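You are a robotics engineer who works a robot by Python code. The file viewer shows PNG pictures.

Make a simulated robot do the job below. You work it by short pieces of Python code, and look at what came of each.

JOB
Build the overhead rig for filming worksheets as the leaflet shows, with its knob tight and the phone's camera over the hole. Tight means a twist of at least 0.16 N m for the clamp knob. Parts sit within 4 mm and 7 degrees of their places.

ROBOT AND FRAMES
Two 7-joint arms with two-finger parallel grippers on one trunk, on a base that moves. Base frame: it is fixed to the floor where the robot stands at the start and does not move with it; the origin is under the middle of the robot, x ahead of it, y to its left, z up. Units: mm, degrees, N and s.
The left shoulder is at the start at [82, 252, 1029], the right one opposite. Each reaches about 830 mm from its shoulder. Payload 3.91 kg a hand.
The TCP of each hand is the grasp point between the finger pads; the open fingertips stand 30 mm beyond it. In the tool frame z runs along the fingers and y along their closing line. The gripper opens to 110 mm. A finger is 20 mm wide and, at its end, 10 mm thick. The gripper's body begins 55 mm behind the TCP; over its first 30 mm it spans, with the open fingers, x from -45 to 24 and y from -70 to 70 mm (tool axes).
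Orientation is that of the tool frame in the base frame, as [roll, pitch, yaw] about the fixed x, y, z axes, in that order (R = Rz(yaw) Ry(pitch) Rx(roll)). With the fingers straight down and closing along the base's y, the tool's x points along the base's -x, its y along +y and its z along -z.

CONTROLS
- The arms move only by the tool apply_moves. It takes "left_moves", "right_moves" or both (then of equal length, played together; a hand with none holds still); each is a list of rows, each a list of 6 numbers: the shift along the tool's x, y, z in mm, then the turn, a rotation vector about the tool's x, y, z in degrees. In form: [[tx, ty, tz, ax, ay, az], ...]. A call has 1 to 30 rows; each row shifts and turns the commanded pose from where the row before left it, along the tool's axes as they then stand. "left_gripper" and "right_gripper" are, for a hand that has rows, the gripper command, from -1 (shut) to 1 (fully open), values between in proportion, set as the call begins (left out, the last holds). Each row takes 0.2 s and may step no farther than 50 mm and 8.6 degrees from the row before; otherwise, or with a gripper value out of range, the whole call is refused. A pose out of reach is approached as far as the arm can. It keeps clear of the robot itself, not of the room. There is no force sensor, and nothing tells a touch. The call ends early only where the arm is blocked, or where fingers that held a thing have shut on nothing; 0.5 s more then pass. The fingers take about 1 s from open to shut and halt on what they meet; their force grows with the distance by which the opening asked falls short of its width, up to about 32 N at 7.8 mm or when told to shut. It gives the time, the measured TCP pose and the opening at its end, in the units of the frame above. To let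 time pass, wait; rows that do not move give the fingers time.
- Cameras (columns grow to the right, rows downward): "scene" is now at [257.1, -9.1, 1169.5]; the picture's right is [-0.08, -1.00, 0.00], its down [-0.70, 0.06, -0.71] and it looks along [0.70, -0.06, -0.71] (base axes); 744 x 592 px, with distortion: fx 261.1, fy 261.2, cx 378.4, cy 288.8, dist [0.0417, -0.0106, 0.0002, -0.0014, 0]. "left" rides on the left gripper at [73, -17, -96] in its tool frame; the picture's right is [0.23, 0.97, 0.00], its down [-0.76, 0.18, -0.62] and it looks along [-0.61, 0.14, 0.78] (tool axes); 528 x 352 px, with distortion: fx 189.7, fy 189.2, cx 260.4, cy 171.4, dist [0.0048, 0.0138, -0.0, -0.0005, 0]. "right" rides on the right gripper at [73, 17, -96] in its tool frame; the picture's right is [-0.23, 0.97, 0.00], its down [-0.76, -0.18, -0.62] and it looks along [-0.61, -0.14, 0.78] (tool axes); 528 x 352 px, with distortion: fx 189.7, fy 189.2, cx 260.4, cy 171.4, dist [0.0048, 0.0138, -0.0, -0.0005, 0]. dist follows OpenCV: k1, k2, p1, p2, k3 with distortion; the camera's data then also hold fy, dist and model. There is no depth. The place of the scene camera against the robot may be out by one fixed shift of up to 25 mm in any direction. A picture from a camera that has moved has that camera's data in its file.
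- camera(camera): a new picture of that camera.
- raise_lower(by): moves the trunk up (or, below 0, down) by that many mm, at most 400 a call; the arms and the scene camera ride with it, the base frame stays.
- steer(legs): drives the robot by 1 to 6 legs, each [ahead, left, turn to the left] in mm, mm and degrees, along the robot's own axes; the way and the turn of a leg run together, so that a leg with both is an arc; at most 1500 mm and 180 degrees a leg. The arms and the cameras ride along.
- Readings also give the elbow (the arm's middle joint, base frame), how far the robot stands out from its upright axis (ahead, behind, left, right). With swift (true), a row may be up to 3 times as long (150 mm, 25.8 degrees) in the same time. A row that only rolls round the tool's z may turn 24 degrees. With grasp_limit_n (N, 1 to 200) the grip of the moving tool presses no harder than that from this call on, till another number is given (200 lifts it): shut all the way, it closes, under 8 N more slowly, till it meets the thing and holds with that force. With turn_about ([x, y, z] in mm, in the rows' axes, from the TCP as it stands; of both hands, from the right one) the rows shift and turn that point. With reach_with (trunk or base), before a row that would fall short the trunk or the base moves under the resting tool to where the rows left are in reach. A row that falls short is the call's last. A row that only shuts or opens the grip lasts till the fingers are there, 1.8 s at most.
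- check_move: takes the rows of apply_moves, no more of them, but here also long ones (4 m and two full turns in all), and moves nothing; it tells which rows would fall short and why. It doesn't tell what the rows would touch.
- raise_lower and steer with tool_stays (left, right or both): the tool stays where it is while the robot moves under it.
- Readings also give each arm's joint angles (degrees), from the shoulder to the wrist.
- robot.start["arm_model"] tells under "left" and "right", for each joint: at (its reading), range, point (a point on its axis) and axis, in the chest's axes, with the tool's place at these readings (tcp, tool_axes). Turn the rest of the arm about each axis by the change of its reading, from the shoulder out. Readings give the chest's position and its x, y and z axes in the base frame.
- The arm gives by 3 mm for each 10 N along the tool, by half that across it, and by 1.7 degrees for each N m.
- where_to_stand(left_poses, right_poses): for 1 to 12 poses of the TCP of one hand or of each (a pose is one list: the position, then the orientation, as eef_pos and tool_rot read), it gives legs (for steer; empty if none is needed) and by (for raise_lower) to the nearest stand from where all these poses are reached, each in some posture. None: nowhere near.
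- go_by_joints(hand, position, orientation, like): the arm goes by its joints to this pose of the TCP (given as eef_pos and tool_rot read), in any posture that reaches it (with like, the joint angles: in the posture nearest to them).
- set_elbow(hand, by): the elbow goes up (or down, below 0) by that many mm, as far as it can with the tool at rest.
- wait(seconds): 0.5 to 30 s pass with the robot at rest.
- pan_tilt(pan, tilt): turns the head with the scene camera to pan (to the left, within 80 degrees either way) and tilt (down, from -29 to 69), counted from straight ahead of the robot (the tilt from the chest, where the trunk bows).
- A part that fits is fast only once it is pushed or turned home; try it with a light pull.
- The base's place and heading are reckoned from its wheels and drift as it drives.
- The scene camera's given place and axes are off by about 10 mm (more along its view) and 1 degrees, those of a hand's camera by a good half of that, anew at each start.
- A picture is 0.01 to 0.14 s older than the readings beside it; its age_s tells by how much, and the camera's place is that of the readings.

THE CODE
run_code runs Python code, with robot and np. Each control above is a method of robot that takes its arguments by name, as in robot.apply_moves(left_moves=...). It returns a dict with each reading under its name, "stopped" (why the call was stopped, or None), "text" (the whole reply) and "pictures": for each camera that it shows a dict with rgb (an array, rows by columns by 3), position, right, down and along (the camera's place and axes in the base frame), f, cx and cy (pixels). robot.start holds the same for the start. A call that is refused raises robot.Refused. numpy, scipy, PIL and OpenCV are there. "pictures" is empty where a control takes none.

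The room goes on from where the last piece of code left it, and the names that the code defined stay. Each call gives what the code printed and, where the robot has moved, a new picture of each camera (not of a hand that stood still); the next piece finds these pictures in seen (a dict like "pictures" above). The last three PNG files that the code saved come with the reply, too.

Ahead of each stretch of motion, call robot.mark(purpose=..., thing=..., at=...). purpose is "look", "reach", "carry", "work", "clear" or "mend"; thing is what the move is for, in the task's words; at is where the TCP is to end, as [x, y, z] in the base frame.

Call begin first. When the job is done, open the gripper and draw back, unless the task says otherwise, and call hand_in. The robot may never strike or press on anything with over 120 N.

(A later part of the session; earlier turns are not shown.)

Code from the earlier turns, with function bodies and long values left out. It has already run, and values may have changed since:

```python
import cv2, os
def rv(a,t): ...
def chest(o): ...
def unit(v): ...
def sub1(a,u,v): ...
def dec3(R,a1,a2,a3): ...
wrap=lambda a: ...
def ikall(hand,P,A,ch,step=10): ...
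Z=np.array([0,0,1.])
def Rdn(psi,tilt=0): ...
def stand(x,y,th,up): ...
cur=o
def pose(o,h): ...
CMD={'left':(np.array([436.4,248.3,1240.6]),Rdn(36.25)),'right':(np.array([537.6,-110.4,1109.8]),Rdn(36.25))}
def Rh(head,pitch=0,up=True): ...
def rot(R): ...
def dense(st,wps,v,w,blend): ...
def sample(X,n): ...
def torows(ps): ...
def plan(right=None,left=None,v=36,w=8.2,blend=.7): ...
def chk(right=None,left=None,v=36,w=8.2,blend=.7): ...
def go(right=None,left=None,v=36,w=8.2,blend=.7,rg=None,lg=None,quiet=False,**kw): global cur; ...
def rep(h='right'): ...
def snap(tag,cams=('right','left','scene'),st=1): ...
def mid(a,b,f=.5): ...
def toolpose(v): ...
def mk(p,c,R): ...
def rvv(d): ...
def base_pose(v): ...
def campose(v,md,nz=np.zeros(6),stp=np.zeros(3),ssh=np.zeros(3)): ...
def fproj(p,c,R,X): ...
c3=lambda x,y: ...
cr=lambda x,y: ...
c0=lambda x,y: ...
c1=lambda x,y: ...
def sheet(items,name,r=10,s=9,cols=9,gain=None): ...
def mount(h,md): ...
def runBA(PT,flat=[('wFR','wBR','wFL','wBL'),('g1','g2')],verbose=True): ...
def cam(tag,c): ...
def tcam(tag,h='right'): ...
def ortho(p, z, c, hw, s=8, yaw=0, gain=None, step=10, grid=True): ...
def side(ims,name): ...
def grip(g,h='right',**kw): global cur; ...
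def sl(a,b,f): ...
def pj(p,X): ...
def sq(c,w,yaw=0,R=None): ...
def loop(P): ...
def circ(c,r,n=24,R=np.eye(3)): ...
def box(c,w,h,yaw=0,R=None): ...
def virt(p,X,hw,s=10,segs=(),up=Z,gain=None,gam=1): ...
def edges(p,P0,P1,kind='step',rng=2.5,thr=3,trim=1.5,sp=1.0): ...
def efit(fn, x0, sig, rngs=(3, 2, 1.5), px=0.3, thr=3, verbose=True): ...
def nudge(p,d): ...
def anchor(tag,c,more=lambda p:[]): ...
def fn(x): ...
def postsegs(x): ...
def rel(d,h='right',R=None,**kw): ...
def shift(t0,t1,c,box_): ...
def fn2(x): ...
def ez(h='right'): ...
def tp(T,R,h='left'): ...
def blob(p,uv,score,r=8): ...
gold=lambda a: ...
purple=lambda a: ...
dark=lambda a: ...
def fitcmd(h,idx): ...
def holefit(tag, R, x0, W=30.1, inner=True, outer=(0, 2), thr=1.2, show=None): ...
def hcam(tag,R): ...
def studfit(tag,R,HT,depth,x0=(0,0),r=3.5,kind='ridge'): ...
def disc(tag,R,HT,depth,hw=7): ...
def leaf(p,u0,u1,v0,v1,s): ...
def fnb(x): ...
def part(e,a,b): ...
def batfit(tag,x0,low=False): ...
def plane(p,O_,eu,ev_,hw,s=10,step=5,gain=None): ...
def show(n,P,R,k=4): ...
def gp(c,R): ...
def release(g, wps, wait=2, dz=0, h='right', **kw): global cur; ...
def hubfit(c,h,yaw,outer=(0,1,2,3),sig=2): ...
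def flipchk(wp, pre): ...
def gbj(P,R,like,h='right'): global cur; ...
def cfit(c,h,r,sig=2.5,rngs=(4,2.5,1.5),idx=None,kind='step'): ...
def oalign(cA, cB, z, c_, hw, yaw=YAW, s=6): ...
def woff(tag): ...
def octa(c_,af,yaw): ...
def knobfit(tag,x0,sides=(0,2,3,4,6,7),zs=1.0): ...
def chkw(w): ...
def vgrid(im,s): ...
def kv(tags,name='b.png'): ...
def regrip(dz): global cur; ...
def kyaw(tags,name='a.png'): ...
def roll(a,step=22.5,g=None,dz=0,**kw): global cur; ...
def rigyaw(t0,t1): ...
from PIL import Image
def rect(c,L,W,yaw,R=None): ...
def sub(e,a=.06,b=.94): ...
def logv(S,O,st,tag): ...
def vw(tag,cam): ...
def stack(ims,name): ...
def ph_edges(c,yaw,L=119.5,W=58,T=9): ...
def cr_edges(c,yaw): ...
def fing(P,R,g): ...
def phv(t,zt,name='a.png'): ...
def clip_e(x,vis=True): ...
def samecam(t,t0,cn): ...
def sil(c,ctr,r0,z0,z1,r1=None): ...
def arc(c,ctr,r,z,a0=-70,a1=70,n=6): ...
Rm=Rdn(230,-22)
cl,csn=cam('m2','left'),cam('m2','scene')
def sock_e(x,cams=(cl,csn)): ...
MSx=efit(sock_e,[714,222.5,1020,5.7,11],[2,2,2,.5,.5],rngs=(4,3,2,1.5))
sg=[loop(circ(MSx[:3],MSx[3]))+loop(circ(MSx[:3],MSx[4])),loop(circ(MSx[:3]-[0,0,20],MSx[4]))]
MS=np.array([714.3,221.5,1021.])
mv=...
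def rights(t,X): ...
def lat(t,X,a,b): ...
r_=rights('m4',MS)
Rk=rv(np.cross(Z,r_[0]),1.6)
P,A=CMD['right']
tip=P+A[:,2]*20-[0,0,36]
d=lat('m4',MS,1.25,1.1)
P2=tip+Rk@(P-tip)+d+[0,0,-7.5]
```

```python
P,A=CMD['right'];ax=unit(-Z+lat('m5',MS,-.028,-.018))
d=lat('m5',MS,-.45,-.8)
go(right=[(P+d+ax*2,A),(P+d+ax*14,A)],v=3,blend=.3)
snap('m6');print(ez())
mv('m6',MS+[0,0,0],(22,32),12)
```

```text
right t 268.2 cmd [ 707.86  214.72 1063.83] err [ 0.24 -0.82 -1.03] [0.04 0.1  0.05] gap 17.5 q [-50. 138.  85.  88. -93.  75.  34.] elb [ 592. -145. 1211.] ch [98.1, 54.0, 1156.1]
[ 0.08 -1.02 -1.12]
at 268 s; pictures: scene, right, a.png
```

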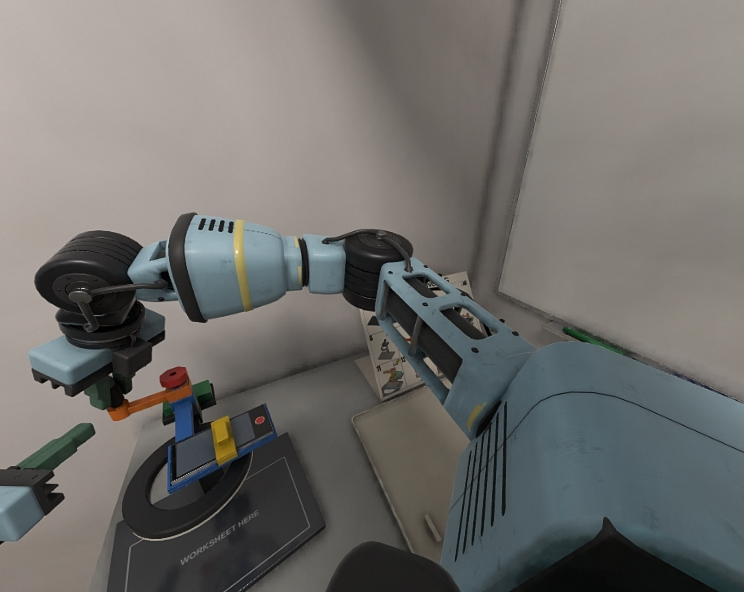

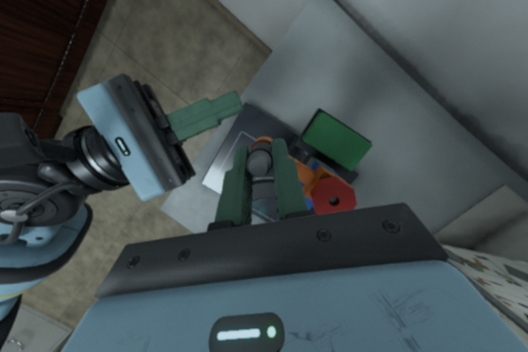

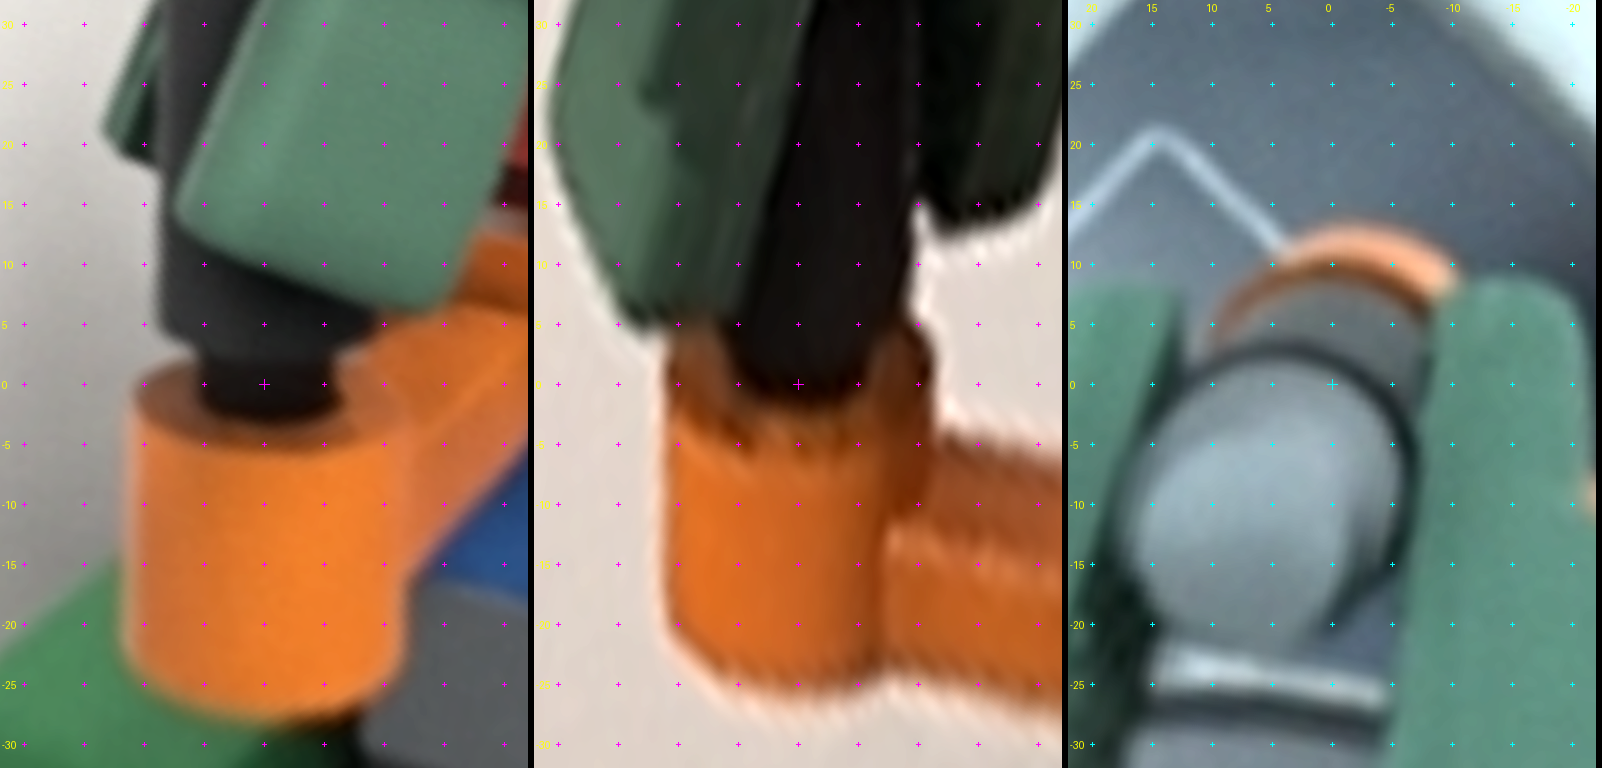

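```python
P,A=CMD['right']
robot.mark(purpose='work',thing='microphone',at=[float(v) for v in P+ax*9.5])
go(right=[(P+lat('m5',MS,.35,.1)+ax*9.5,A)],v=3)
snap('m7');print(ez())
mv('m7',MS+[0,0,0],(22,32),12)
print(shift('m6','m7','right',(250,152,270,176)))
```

```text
right t 269.5 cmd [ 707.74  214.75 1054.33] err [ 0.36 -0.35  1.57] [ 0.35 -0.16  0.15] gap 17.5 q [-49. 138.  81.  89. -92.  72.  35.] elb [ 592. -145. 1217.] ch [97.7, 55.6, 1158.1]
[ 0.02 -0.06  1.71]
(array([0.04, 0.02]), 0.994)
at 269 s; pictures: scene, right, a.png
```

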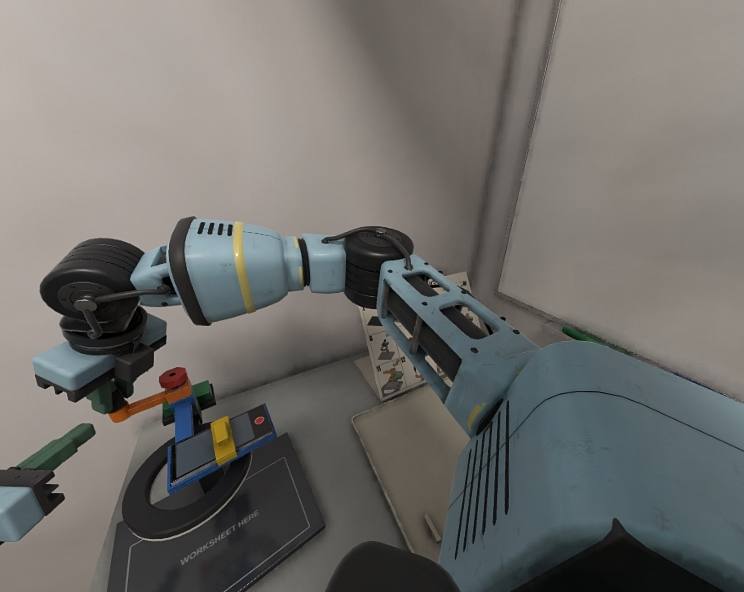

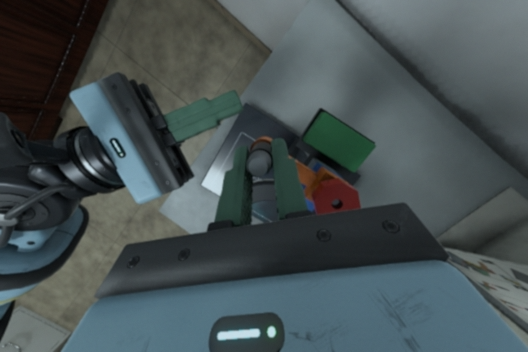

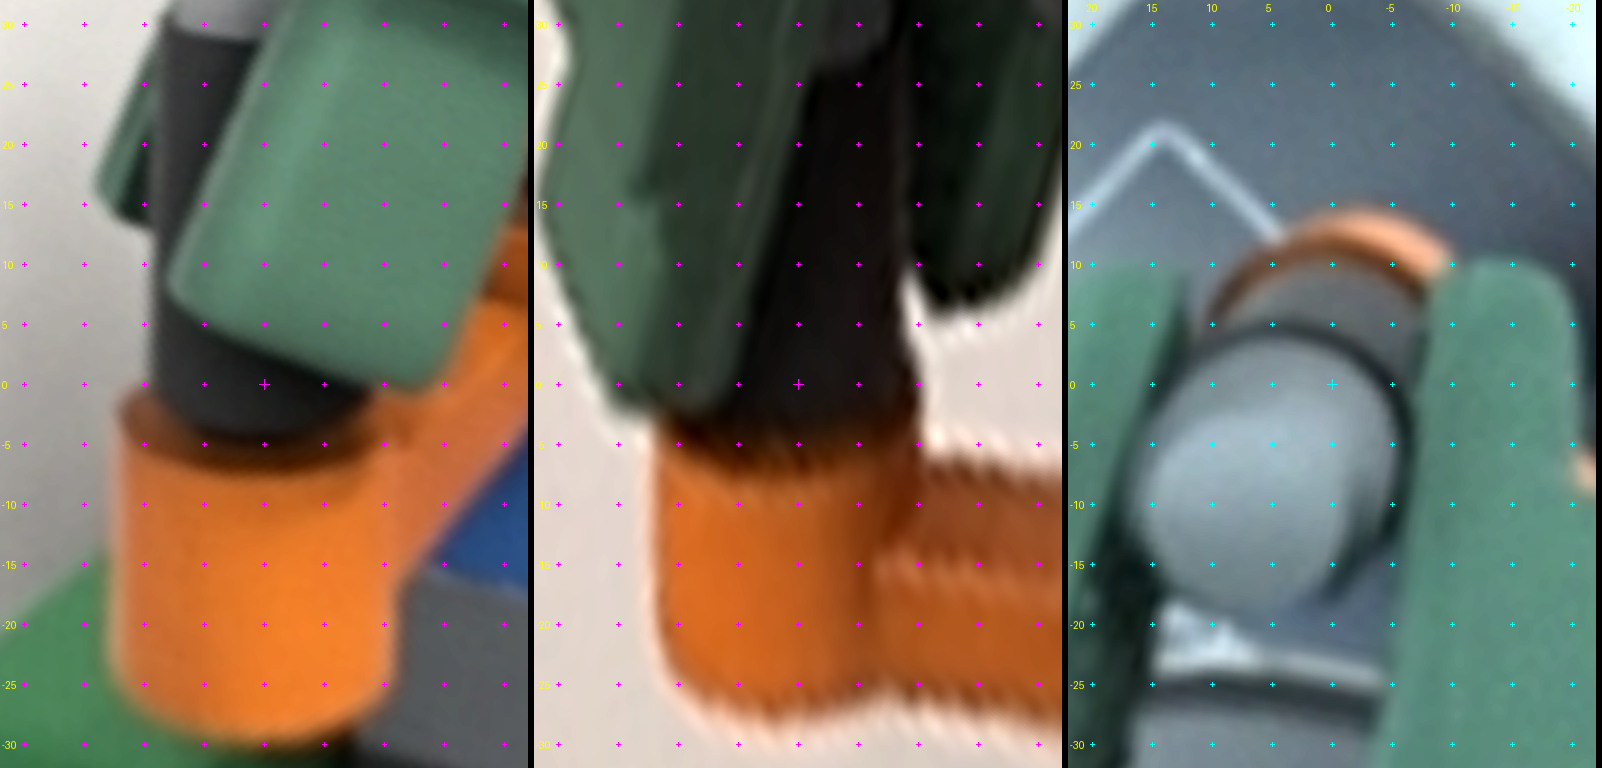

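```python
rel(-ax*7,v=2.5)
snap('m8');print(ez())
def lv(ts,X,hw=(24,26),s=11,name='a.png'):
    c0=cam(ts[0],'left');d=unit(np.r_[X[:2]-c0['position'][:2],0])
    side([plane(samecam(t,ts[0],'left'),X,np.cross(d,Z),Z,hw,s) for t in ts],name)
lv(['m6','m7','m8'],MS)
```

```text
right t 270.5 cmd [ 707.63  214.56 1061.33] err [ 0.47 -1.26 -1.03] [0.12 0.03 0.05] gap 17.5 q [-49. 139.  81.  88. -92.  73.  34.] elb [ 590. -142. 1221.] ch [98.2, 55.6, 1158.0]
[ 0.15 -0.45 -0.72]
at 270 s; pictures: scene, right, a.png
```

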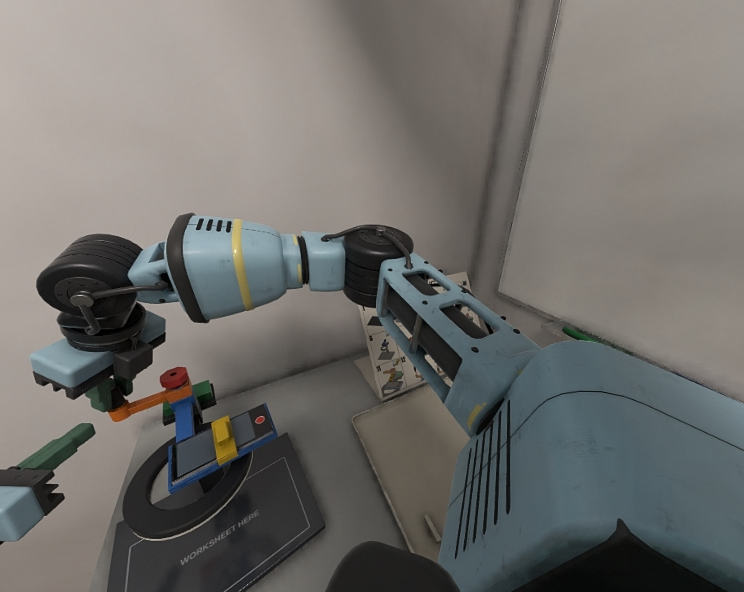

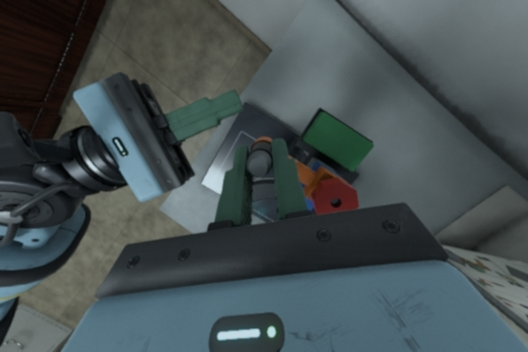

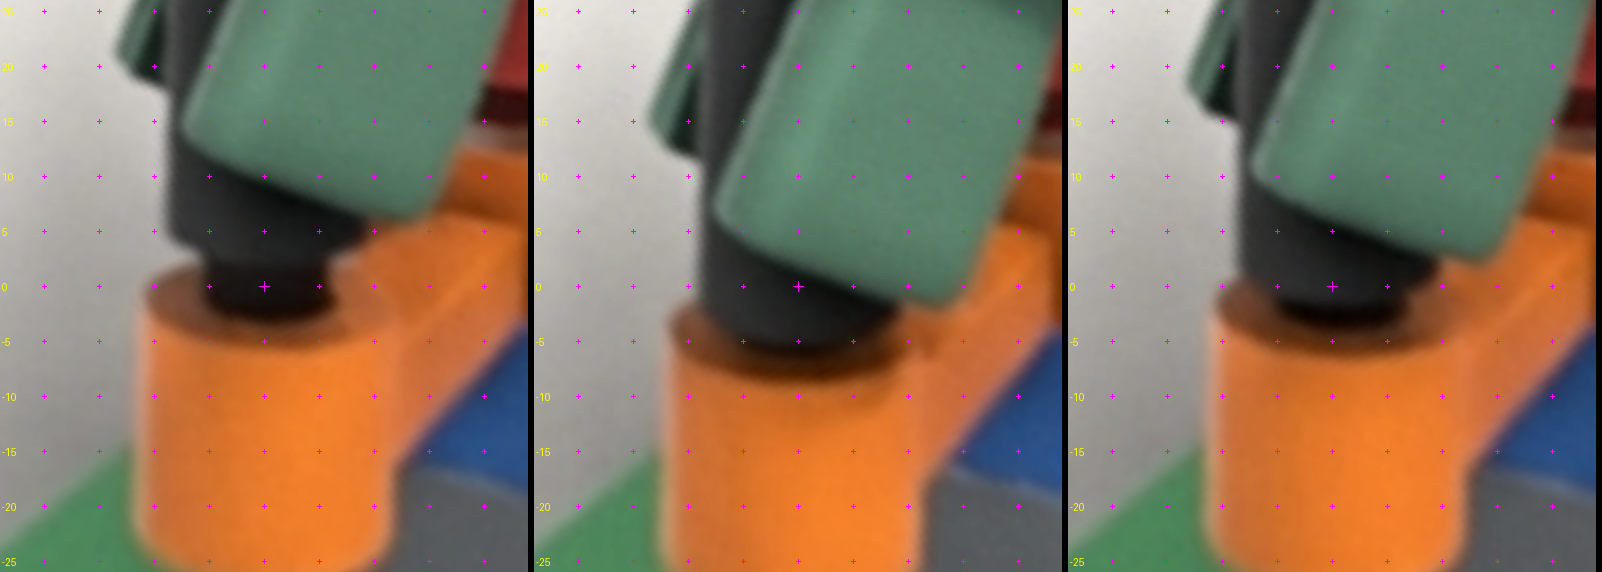

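```python
rel(ax*11,v=2.5)
snap('m9');print(ez(),shift('m6','m9','right',(250,152,270,176)))
lv(['m6','m7','m9'],MS-[0,0,4])
for t in['m7','m8','m9']: print(t,'plate',shift('m6',t,'scene',(292,511,324,543)),'leaflet',shift('m6',t,'scene',(380,370,405,398)))
```

```text
right t 271.8 cmd [ 707.81  214.86 1050.34] err [-0.91  0.74  4.46] [ 0.42 -0.22  0.05] gap 17.5 q [-49. 138.  81.  89. -92.  72.  35.] elb [ 590. -141. 1215.] ch [97.4, 55.5, 1158.1]
[-0.6   0.84  4.79] (array([0.09, 0.07]), 0.994)
m7 plate (array([-0.18,  0.06]), 0.988) leaflet (array([-0.17,  0.2 ]), 0.987)
m8 plate (array([-0.17,  0.17]), 0.986) leaflet (array([-0.11,  0.16]), 0.99)
m9 plate (array([-0.24,  0.01]), 0.983) leaflet (array([-0.23,  0.19]), 0.986)
at 272 s; pictures: scene, right, a.png
```

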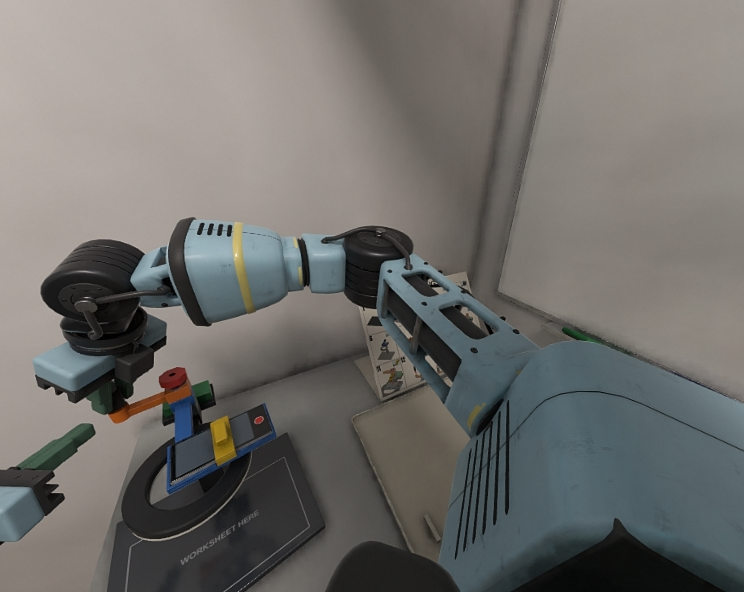

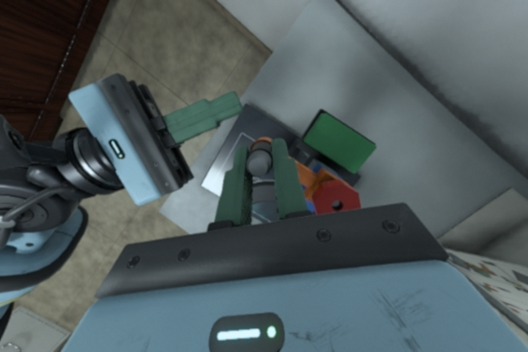

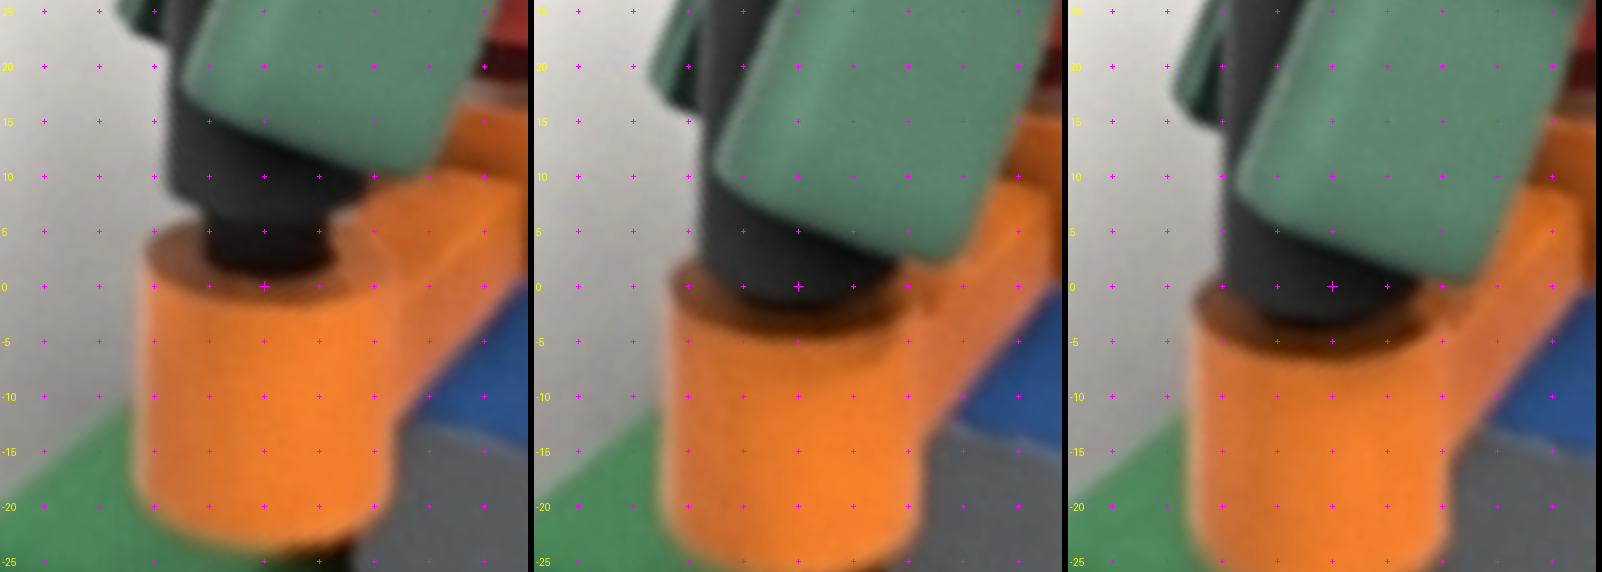

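```python
ims=[];c0=cam('m6','left')
for t,zs,zb,dx in[('m4',-.6,26.3,0),('m6',-1,5,0),('m7',-3.8,-2.5,-1),('m8',-1.8,1.3,0),('m9',-5.5,-4,-2)]:
    c=samecam(t,'m6','left');rr=rights('m6',MS)[0]
    def fn(x):
        a=MS+rr*x[0];b=MS+rr*x[2]
        return [(c,*e,'step') for e in arc(c,a[:2],11.4,MS[2]+x[1],-60,30,6)+sil(c,a,11.4,MS[2]+x[1]-1,MS[2]+x[1]-6)[:1]+arc(c,b[:2],9.1,MS[2]+x[3],-65,-35,2)+arc(c,b[:2],9.1,MS[2]+x[3],35,55,2)+sil(c,b,9.1,MS[2]+x[3]+3,MS[2]+x[3]+10)[:1]]
    x=efit(fn,[.8+dx,zs,.5+dx,zb],[2,2,2,2],rngs=(2.5,2,1.5),verbose=False);print(t,x,'gap',round(x[3]-x[1],2))
    ims.append(virt(c,MS+[0,0,zs+(10 if t=='m4' else 0)],(15,22),12,[[e[1:3] for e in fn(x)]],gam=.55))
side(ims,'a.png')
side([virt(samecam(t,'m6','scene'),MS+[0,-30,5],(65,45),5,gam=.7) for t in['m6','m7','m9']],'b.png')
```

```text
m4 [ 1.35 -1.07 -0.61 26.09] gap 27.17
m6 [ 1.14 -1.22  0.37  5.28] gap 6.5
m7 [ 0.16 -4.06  0.2  -1.82] gap 2.23
m8 [ 1.36 -1.81  0.56  1.71] gap 3.52
m9 [-0.52 -5.8  -0.89 -3.24] gap 2.56
at 272 s; pictures: a.png, b.png
```

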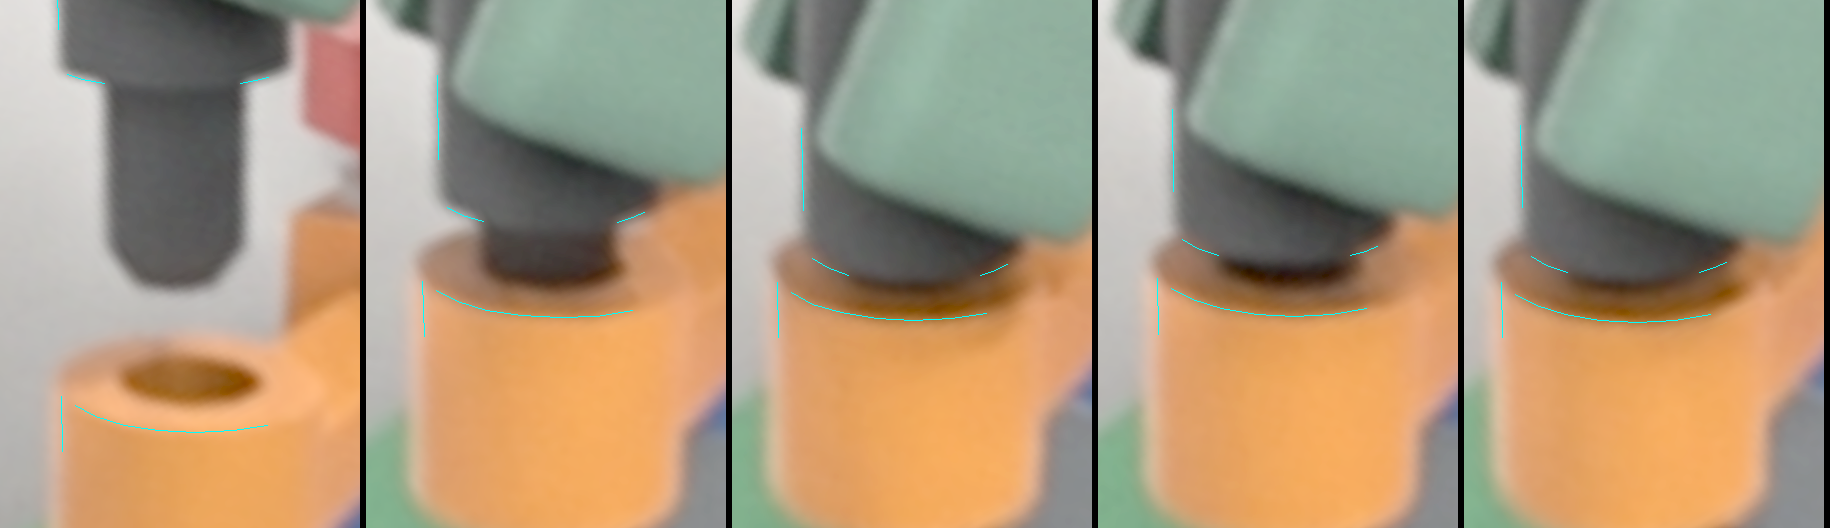

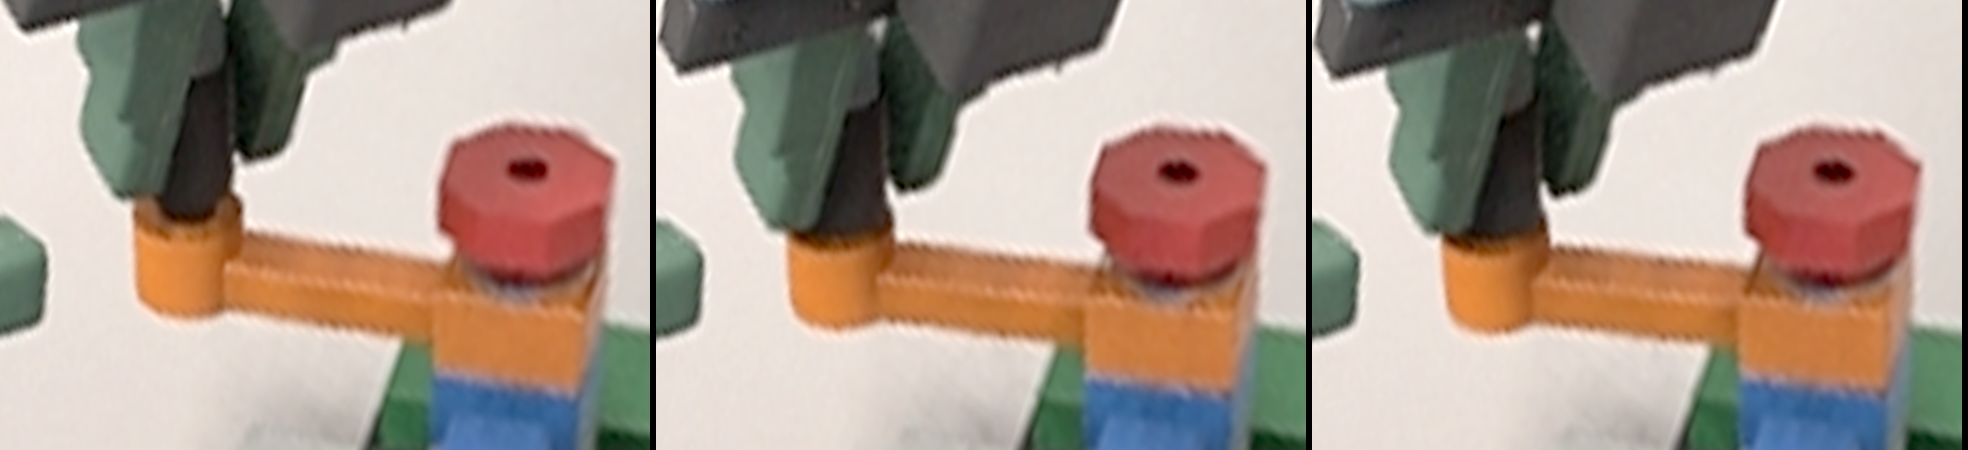

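```python
rel(-ax*11.8,v=3)
snap('m10');print(ez())
def gapf(t,zs,zb,dx=0):
    c=samecam(t,'m6','left');rr=rights('m6',MS)[0]
    def fn(x):
        a=MS+rr*x[0];b=MS+rr*x[2]
        return [(c,*e,'step') for e in arc(c,a[:2],11.4,MS[2]+x[1],-60,30,6)+sil(c,a,11.4,MS[2]+x[1]-1,MS[2]+x[1]-6)[:1]+arc(c,b[:2],9.1,MS[2]+x[3],-65,-35,2)+arc(c,b[:2],9.1,MS[2]+x[3],35,55,2)+sil(c,b,9.1,MS[2]+x[3]+3,MS[2]+x[3]+10)[:1]]
    x=efit(fn,[.8+dx,zs,.5+dx,zb],[2,2,2,2],rngs=(2.5,2,1.5),verbose=False);print(t,x,'gap',round(x[3]-x[1],2))
gapf('m10',-1.2,1.7)
lv(['m6','m8','m10'],MS)
```

```text
right t 273.3 cmd [ 707.62  214.54 1062.13] err [-0.82 -0.74 -0.33] [ 0.04  0.1  -0.05] gap 17.5 q [-48. 139.  81.  88. -91.  72.  34.] elb [ 592. -145. 1220.] ch [98.2, 55.6, 1158.0]
[-0.65 -0.31 -0.26]
m10 [ 1.45 -1.82  0.87  3.74] gap 5.56
at 273 s; pictures: scene, right, a.png
```

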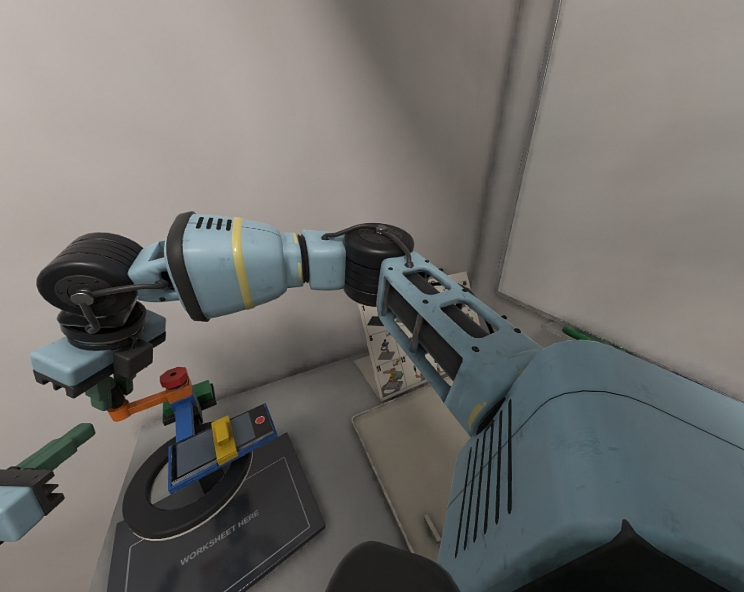

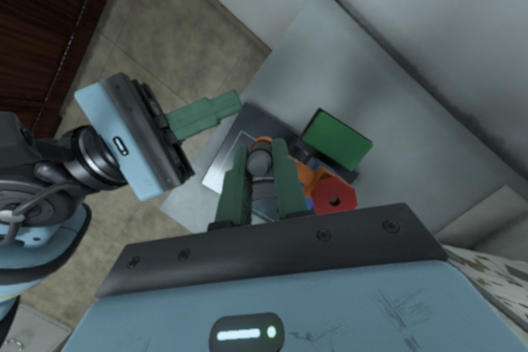

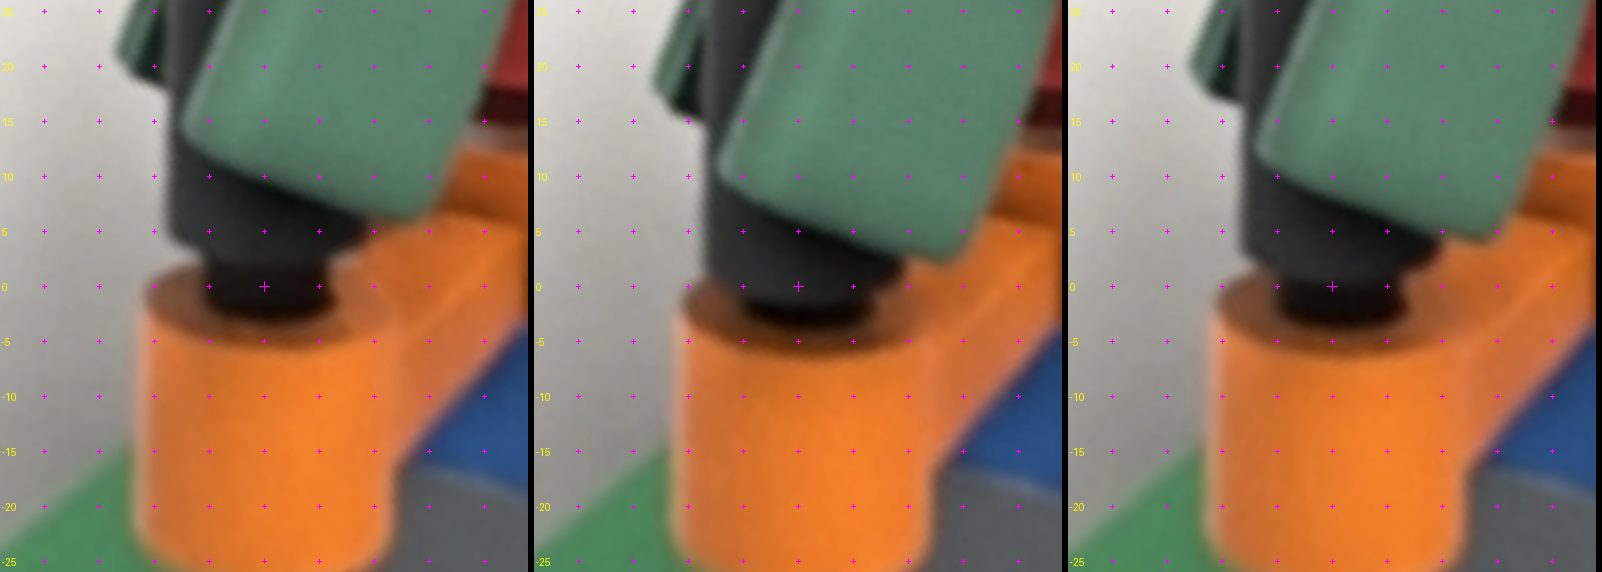

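```python
c=cam('m0','scene')
def leaf(t,cn='scene'):
    c=cam(t,cn);return c
src=np.float32([[356.5,294.5],[467.5,272],[488,356],[383,400]]);dst=np.float32([[0,0],[1400,0],[1400,1000],[0,1000]])
Hm=cv2.getPerspectiveTransform(dst,src)
ref=cv2.cvtColor(cam('m0','scene')['rgb'],cv2.COLOR_RGB2GRAY).astype(np.float32)
acc=[];
msk=np.zeros(ref.shape,np.uint8);cv2.fillConvexPoly(msk,src.astype(np.int32),1)
for t in['p2','p3','p4','c0','c1','c2','m0','m1','m2','m3']:
    im=cam(t,'scene')['rgb'];s_,cc=shift('m0',t,'scene',(385,300,460,365))
    T=np.array([[1,0,s_[0]],[0,1,s_[1]],[0,0,1]])@Hm
    acc.append(cv2.warpPerspective(im.astype(np.float32),T,(1400,1000),flags=cv2.INTER_LANCZOS4|cv2.WARP_INVERSE_MAP))
a=np.mean(acc,0);Image.fromarray(np.clip(a*1.4,0,255).astype(np.uint8)).save('a.png')
ims=[]
for t in['s0','s1','s2','s3','s4']:
    c=cam(t,'right');X=np.array([765,-420,800.]);u=pj(c,X[None])[0];print(t,u,np.linalg.norm(X-c['position']))
side([virt(cam(t,'right'),[765,-400,805],(150,70),3) for t in['s0','s1']],'b.png')
```

```text
s0 [283.14 251.19] 616.7601680411194
s1 [279.53 218.48] 680.9231510713769
s2 [ 90.12 116.98] 581.5536498719532
s3 [114.37 183.73] 466.4541000877553
s4 [142.93 267.07] 437.0483221506964
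at 273 s; pictures: a.png, b.png
```

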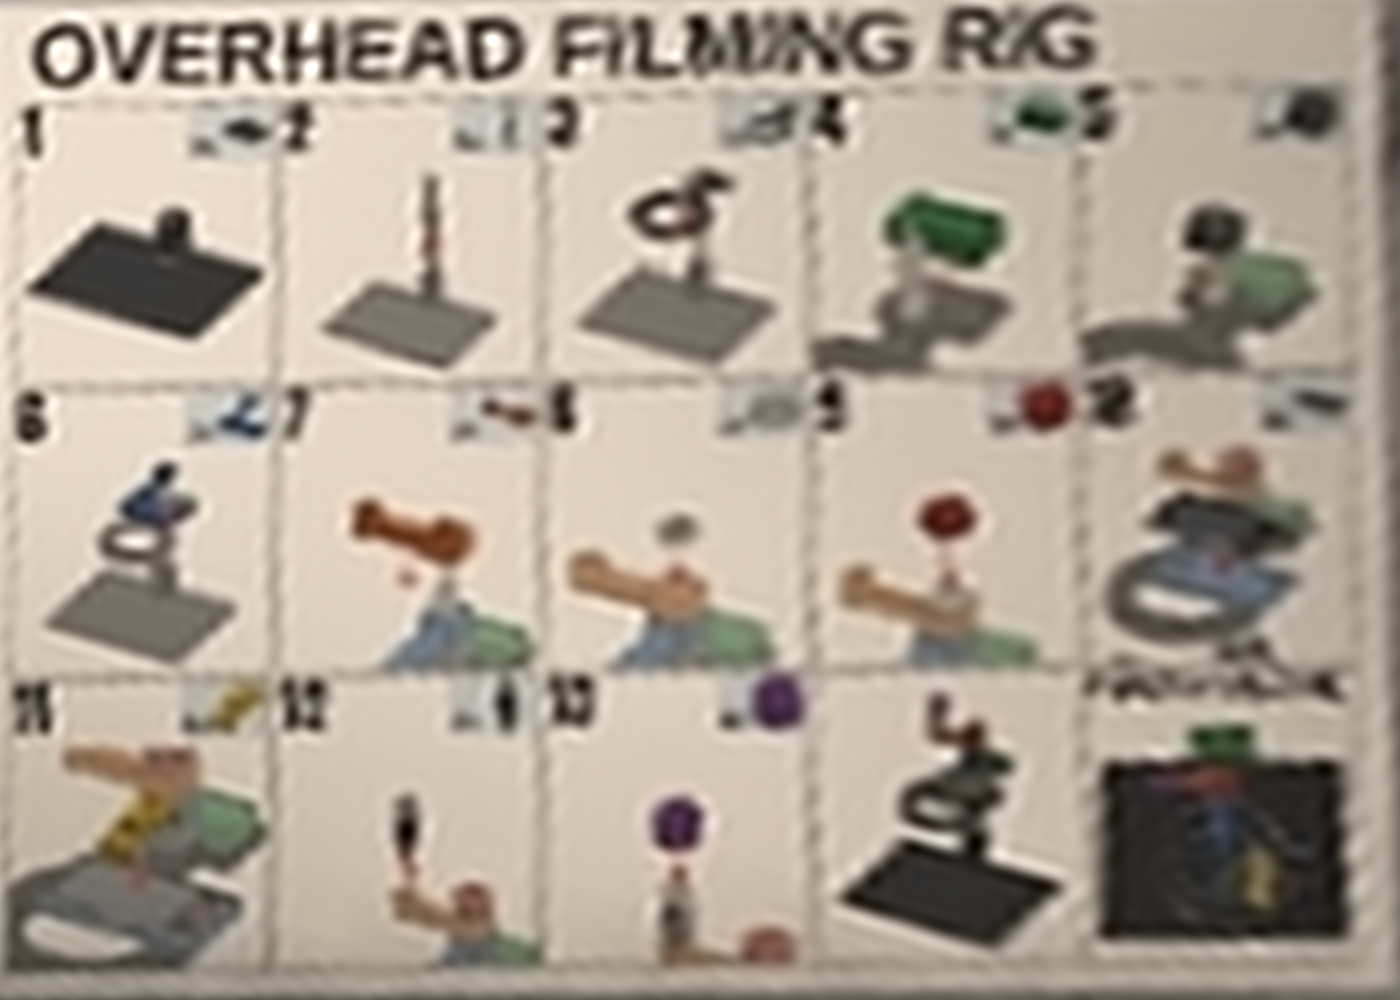

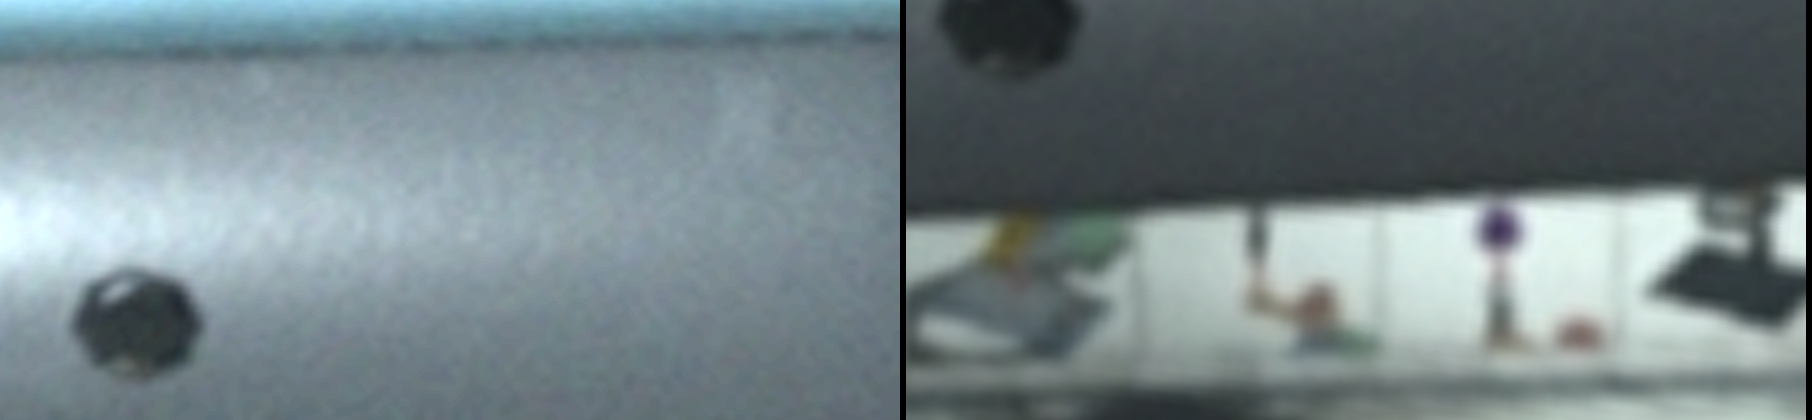

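```python
rel(ax*4.3,v=2.5)
snap('m11');print(ez());gapf('m11',-2,0)
P,A=CMD['right'];PMIC=(P.copy(),A.copy())
robot.mark(purpose='clear',thing='microphone',at=[float(v) for v in P+[-4,-4,52]])
release(44,[(P+[-4,-4,52],A)],wait=3)
snap('m12');gapf('m12',-1.5,0)
mv('m12',MS+[0,0,15],(22,45),11)
```

```text
right t 274.0 cmd [ 707.69  214.65 1057.83] err [ 0.41 -0.05  1.27] [0.04 0.1  0.05] gap 17.5 q [-48. 138.  81.  88. -92.  72.  34.] elb [ 590. -144. 1220.] ch [98.2, 55.6, 1158.0]
[0.34 0.01 1.27]
m11 [ 1.47 -1.51  0.57  0.26] gap 1.77
right t 275.9 cmd [ 703.69  210.65 1109.83] err [-0.99  0.55 -1.83] [0.04 0.1  0.05] gap 43.6 q [-44. 139.  83.  87. -88.  77.  33.] elb [ 584. -142. 1237.] ch [98.1, 55.7, 1158.1]
m12 [ 1.49 -1.3   0.66  0.07] gap 1.37
at 276 s; pictures: scene, right, a.png
```

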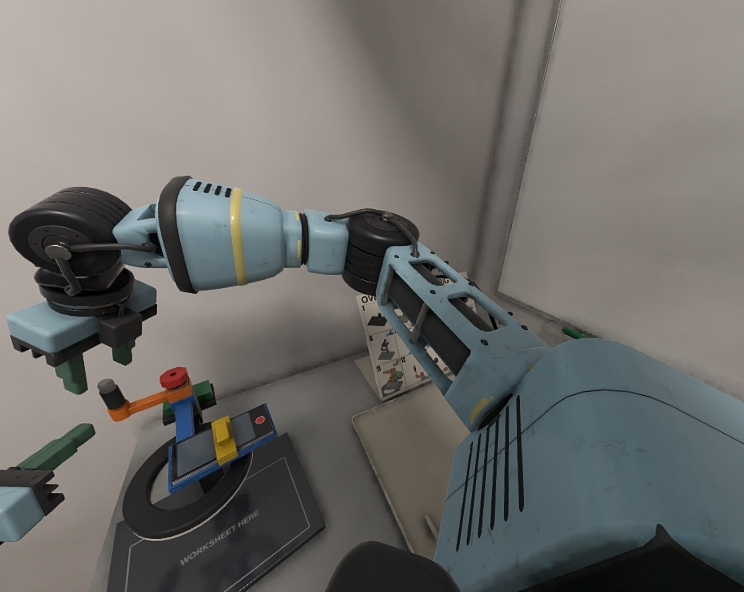

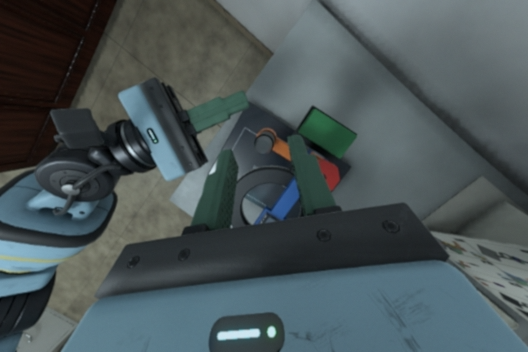

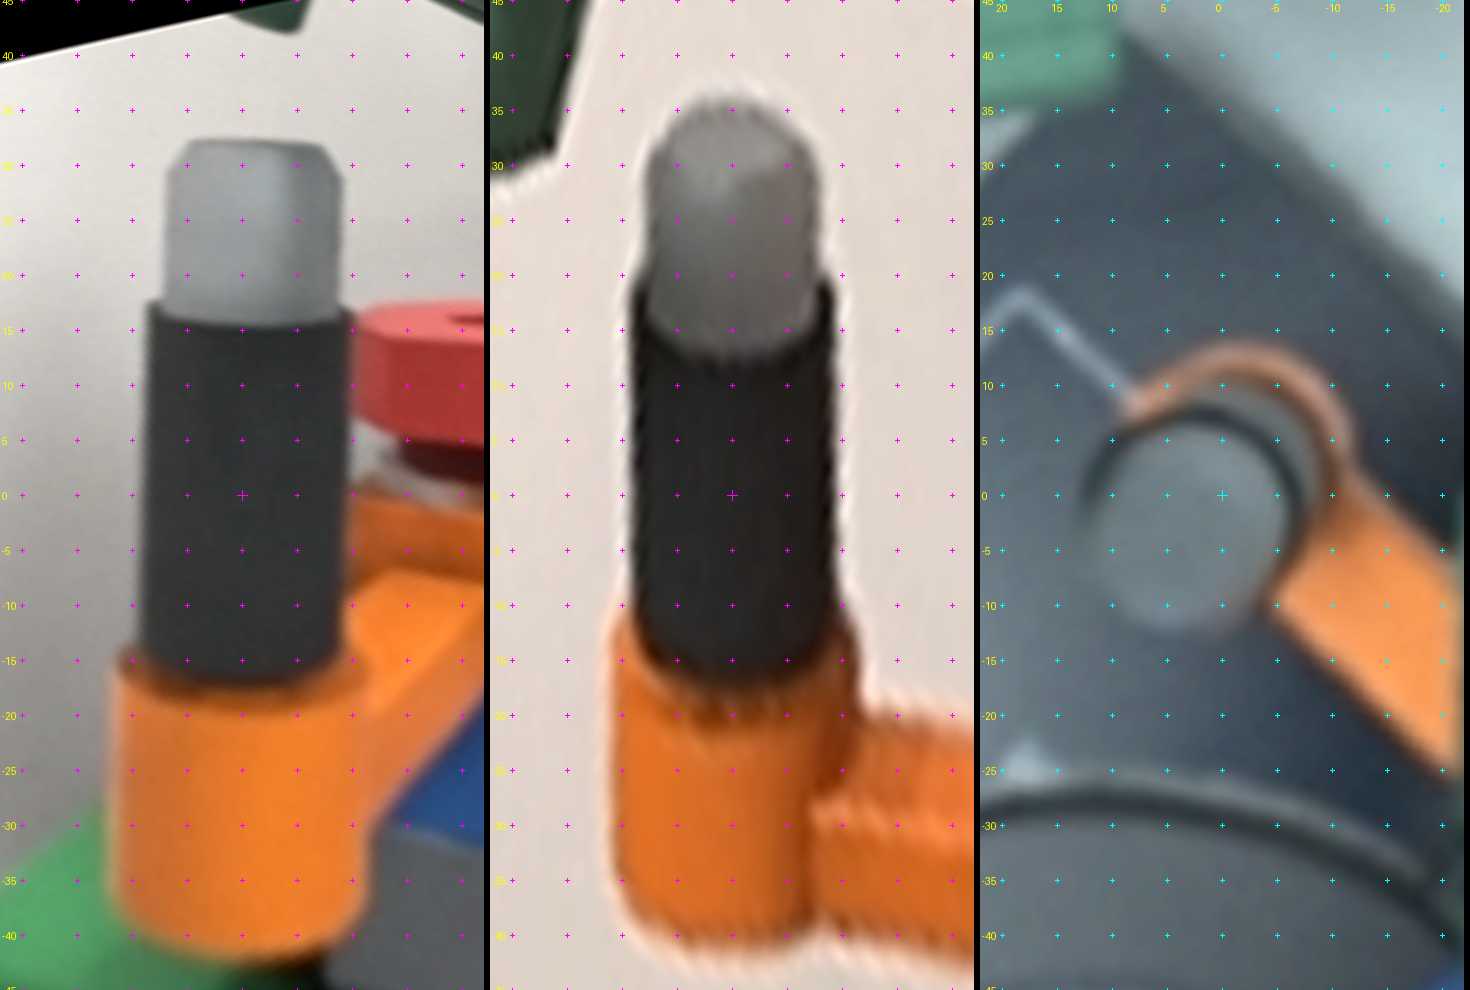

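```python
cs=[cam(t,'right') for t in['p2','p3','c0','c1','m1','m3']]
fn=lambda x:[(c,*e,'step') for c in cs for e in sil(c,x[:2],x[2],761,773)]
xf=efit(fn,[409.5,-382.5,16],[3,3,1],rngs=(5,3,2))
side([virt(c,np.r_[xf[:2],770],(24,30),6,[sil(c,xf[:2],xf[2],754,776)+arc(c,xf[:2],xf[2],754,-90,90,10)]) for c in cs],'b.png')
FO=np.r_[xf[:2],772.]
P,A=CMD['right']
w6=[([640,60,1120],Rm),([530,-240,1000],Rm),(gp(FO+[6,8,85],Rm),Rm),(gp(FO+[0,0,42],Rm),Rm)]
chk(right=w6)
if np.linalg.norm(xf[:2]-[409.5,-382.5])<5:
    robot.mark(purpose='reach',thing='foam cover',at=[float(v) for v in gp(FO,Rm)])
    go(right=w6,rg=46)
    snap('f0');print(ez())
    ortho(cam('f0','right'),775,FO[:2],35,10,step=5).save('a.png')
```

```text
fit [ 408.71 -382.08   16.11] sd [0.15 0.04 0.04] rms 0.84 [(6, -0.4), (7, 0.1), (9, 0.8), (10, 1.5), (7, 0.8), (10, 0.6), (10, -0.1), (17, -0.2), (4, -1.5), (5, -1.4), (3, -1.1), (3, -0.6)]
23 every row is in reach
right t 281.2 cmd [ 403.89 -387.82  832.54] err [-0.09  1.02 -1.64] [ 0.02 -0.14 -0.04] gap 46.6 q [-38.   5.  74. 125. -99.  84. -61.] elb [  63. -354.  998.] ch [99.2, 54.8, 1155.1]
[ 0.34  0.72 -2.22]
at 281 s; pictures: scene, right, b.png, a.png
```

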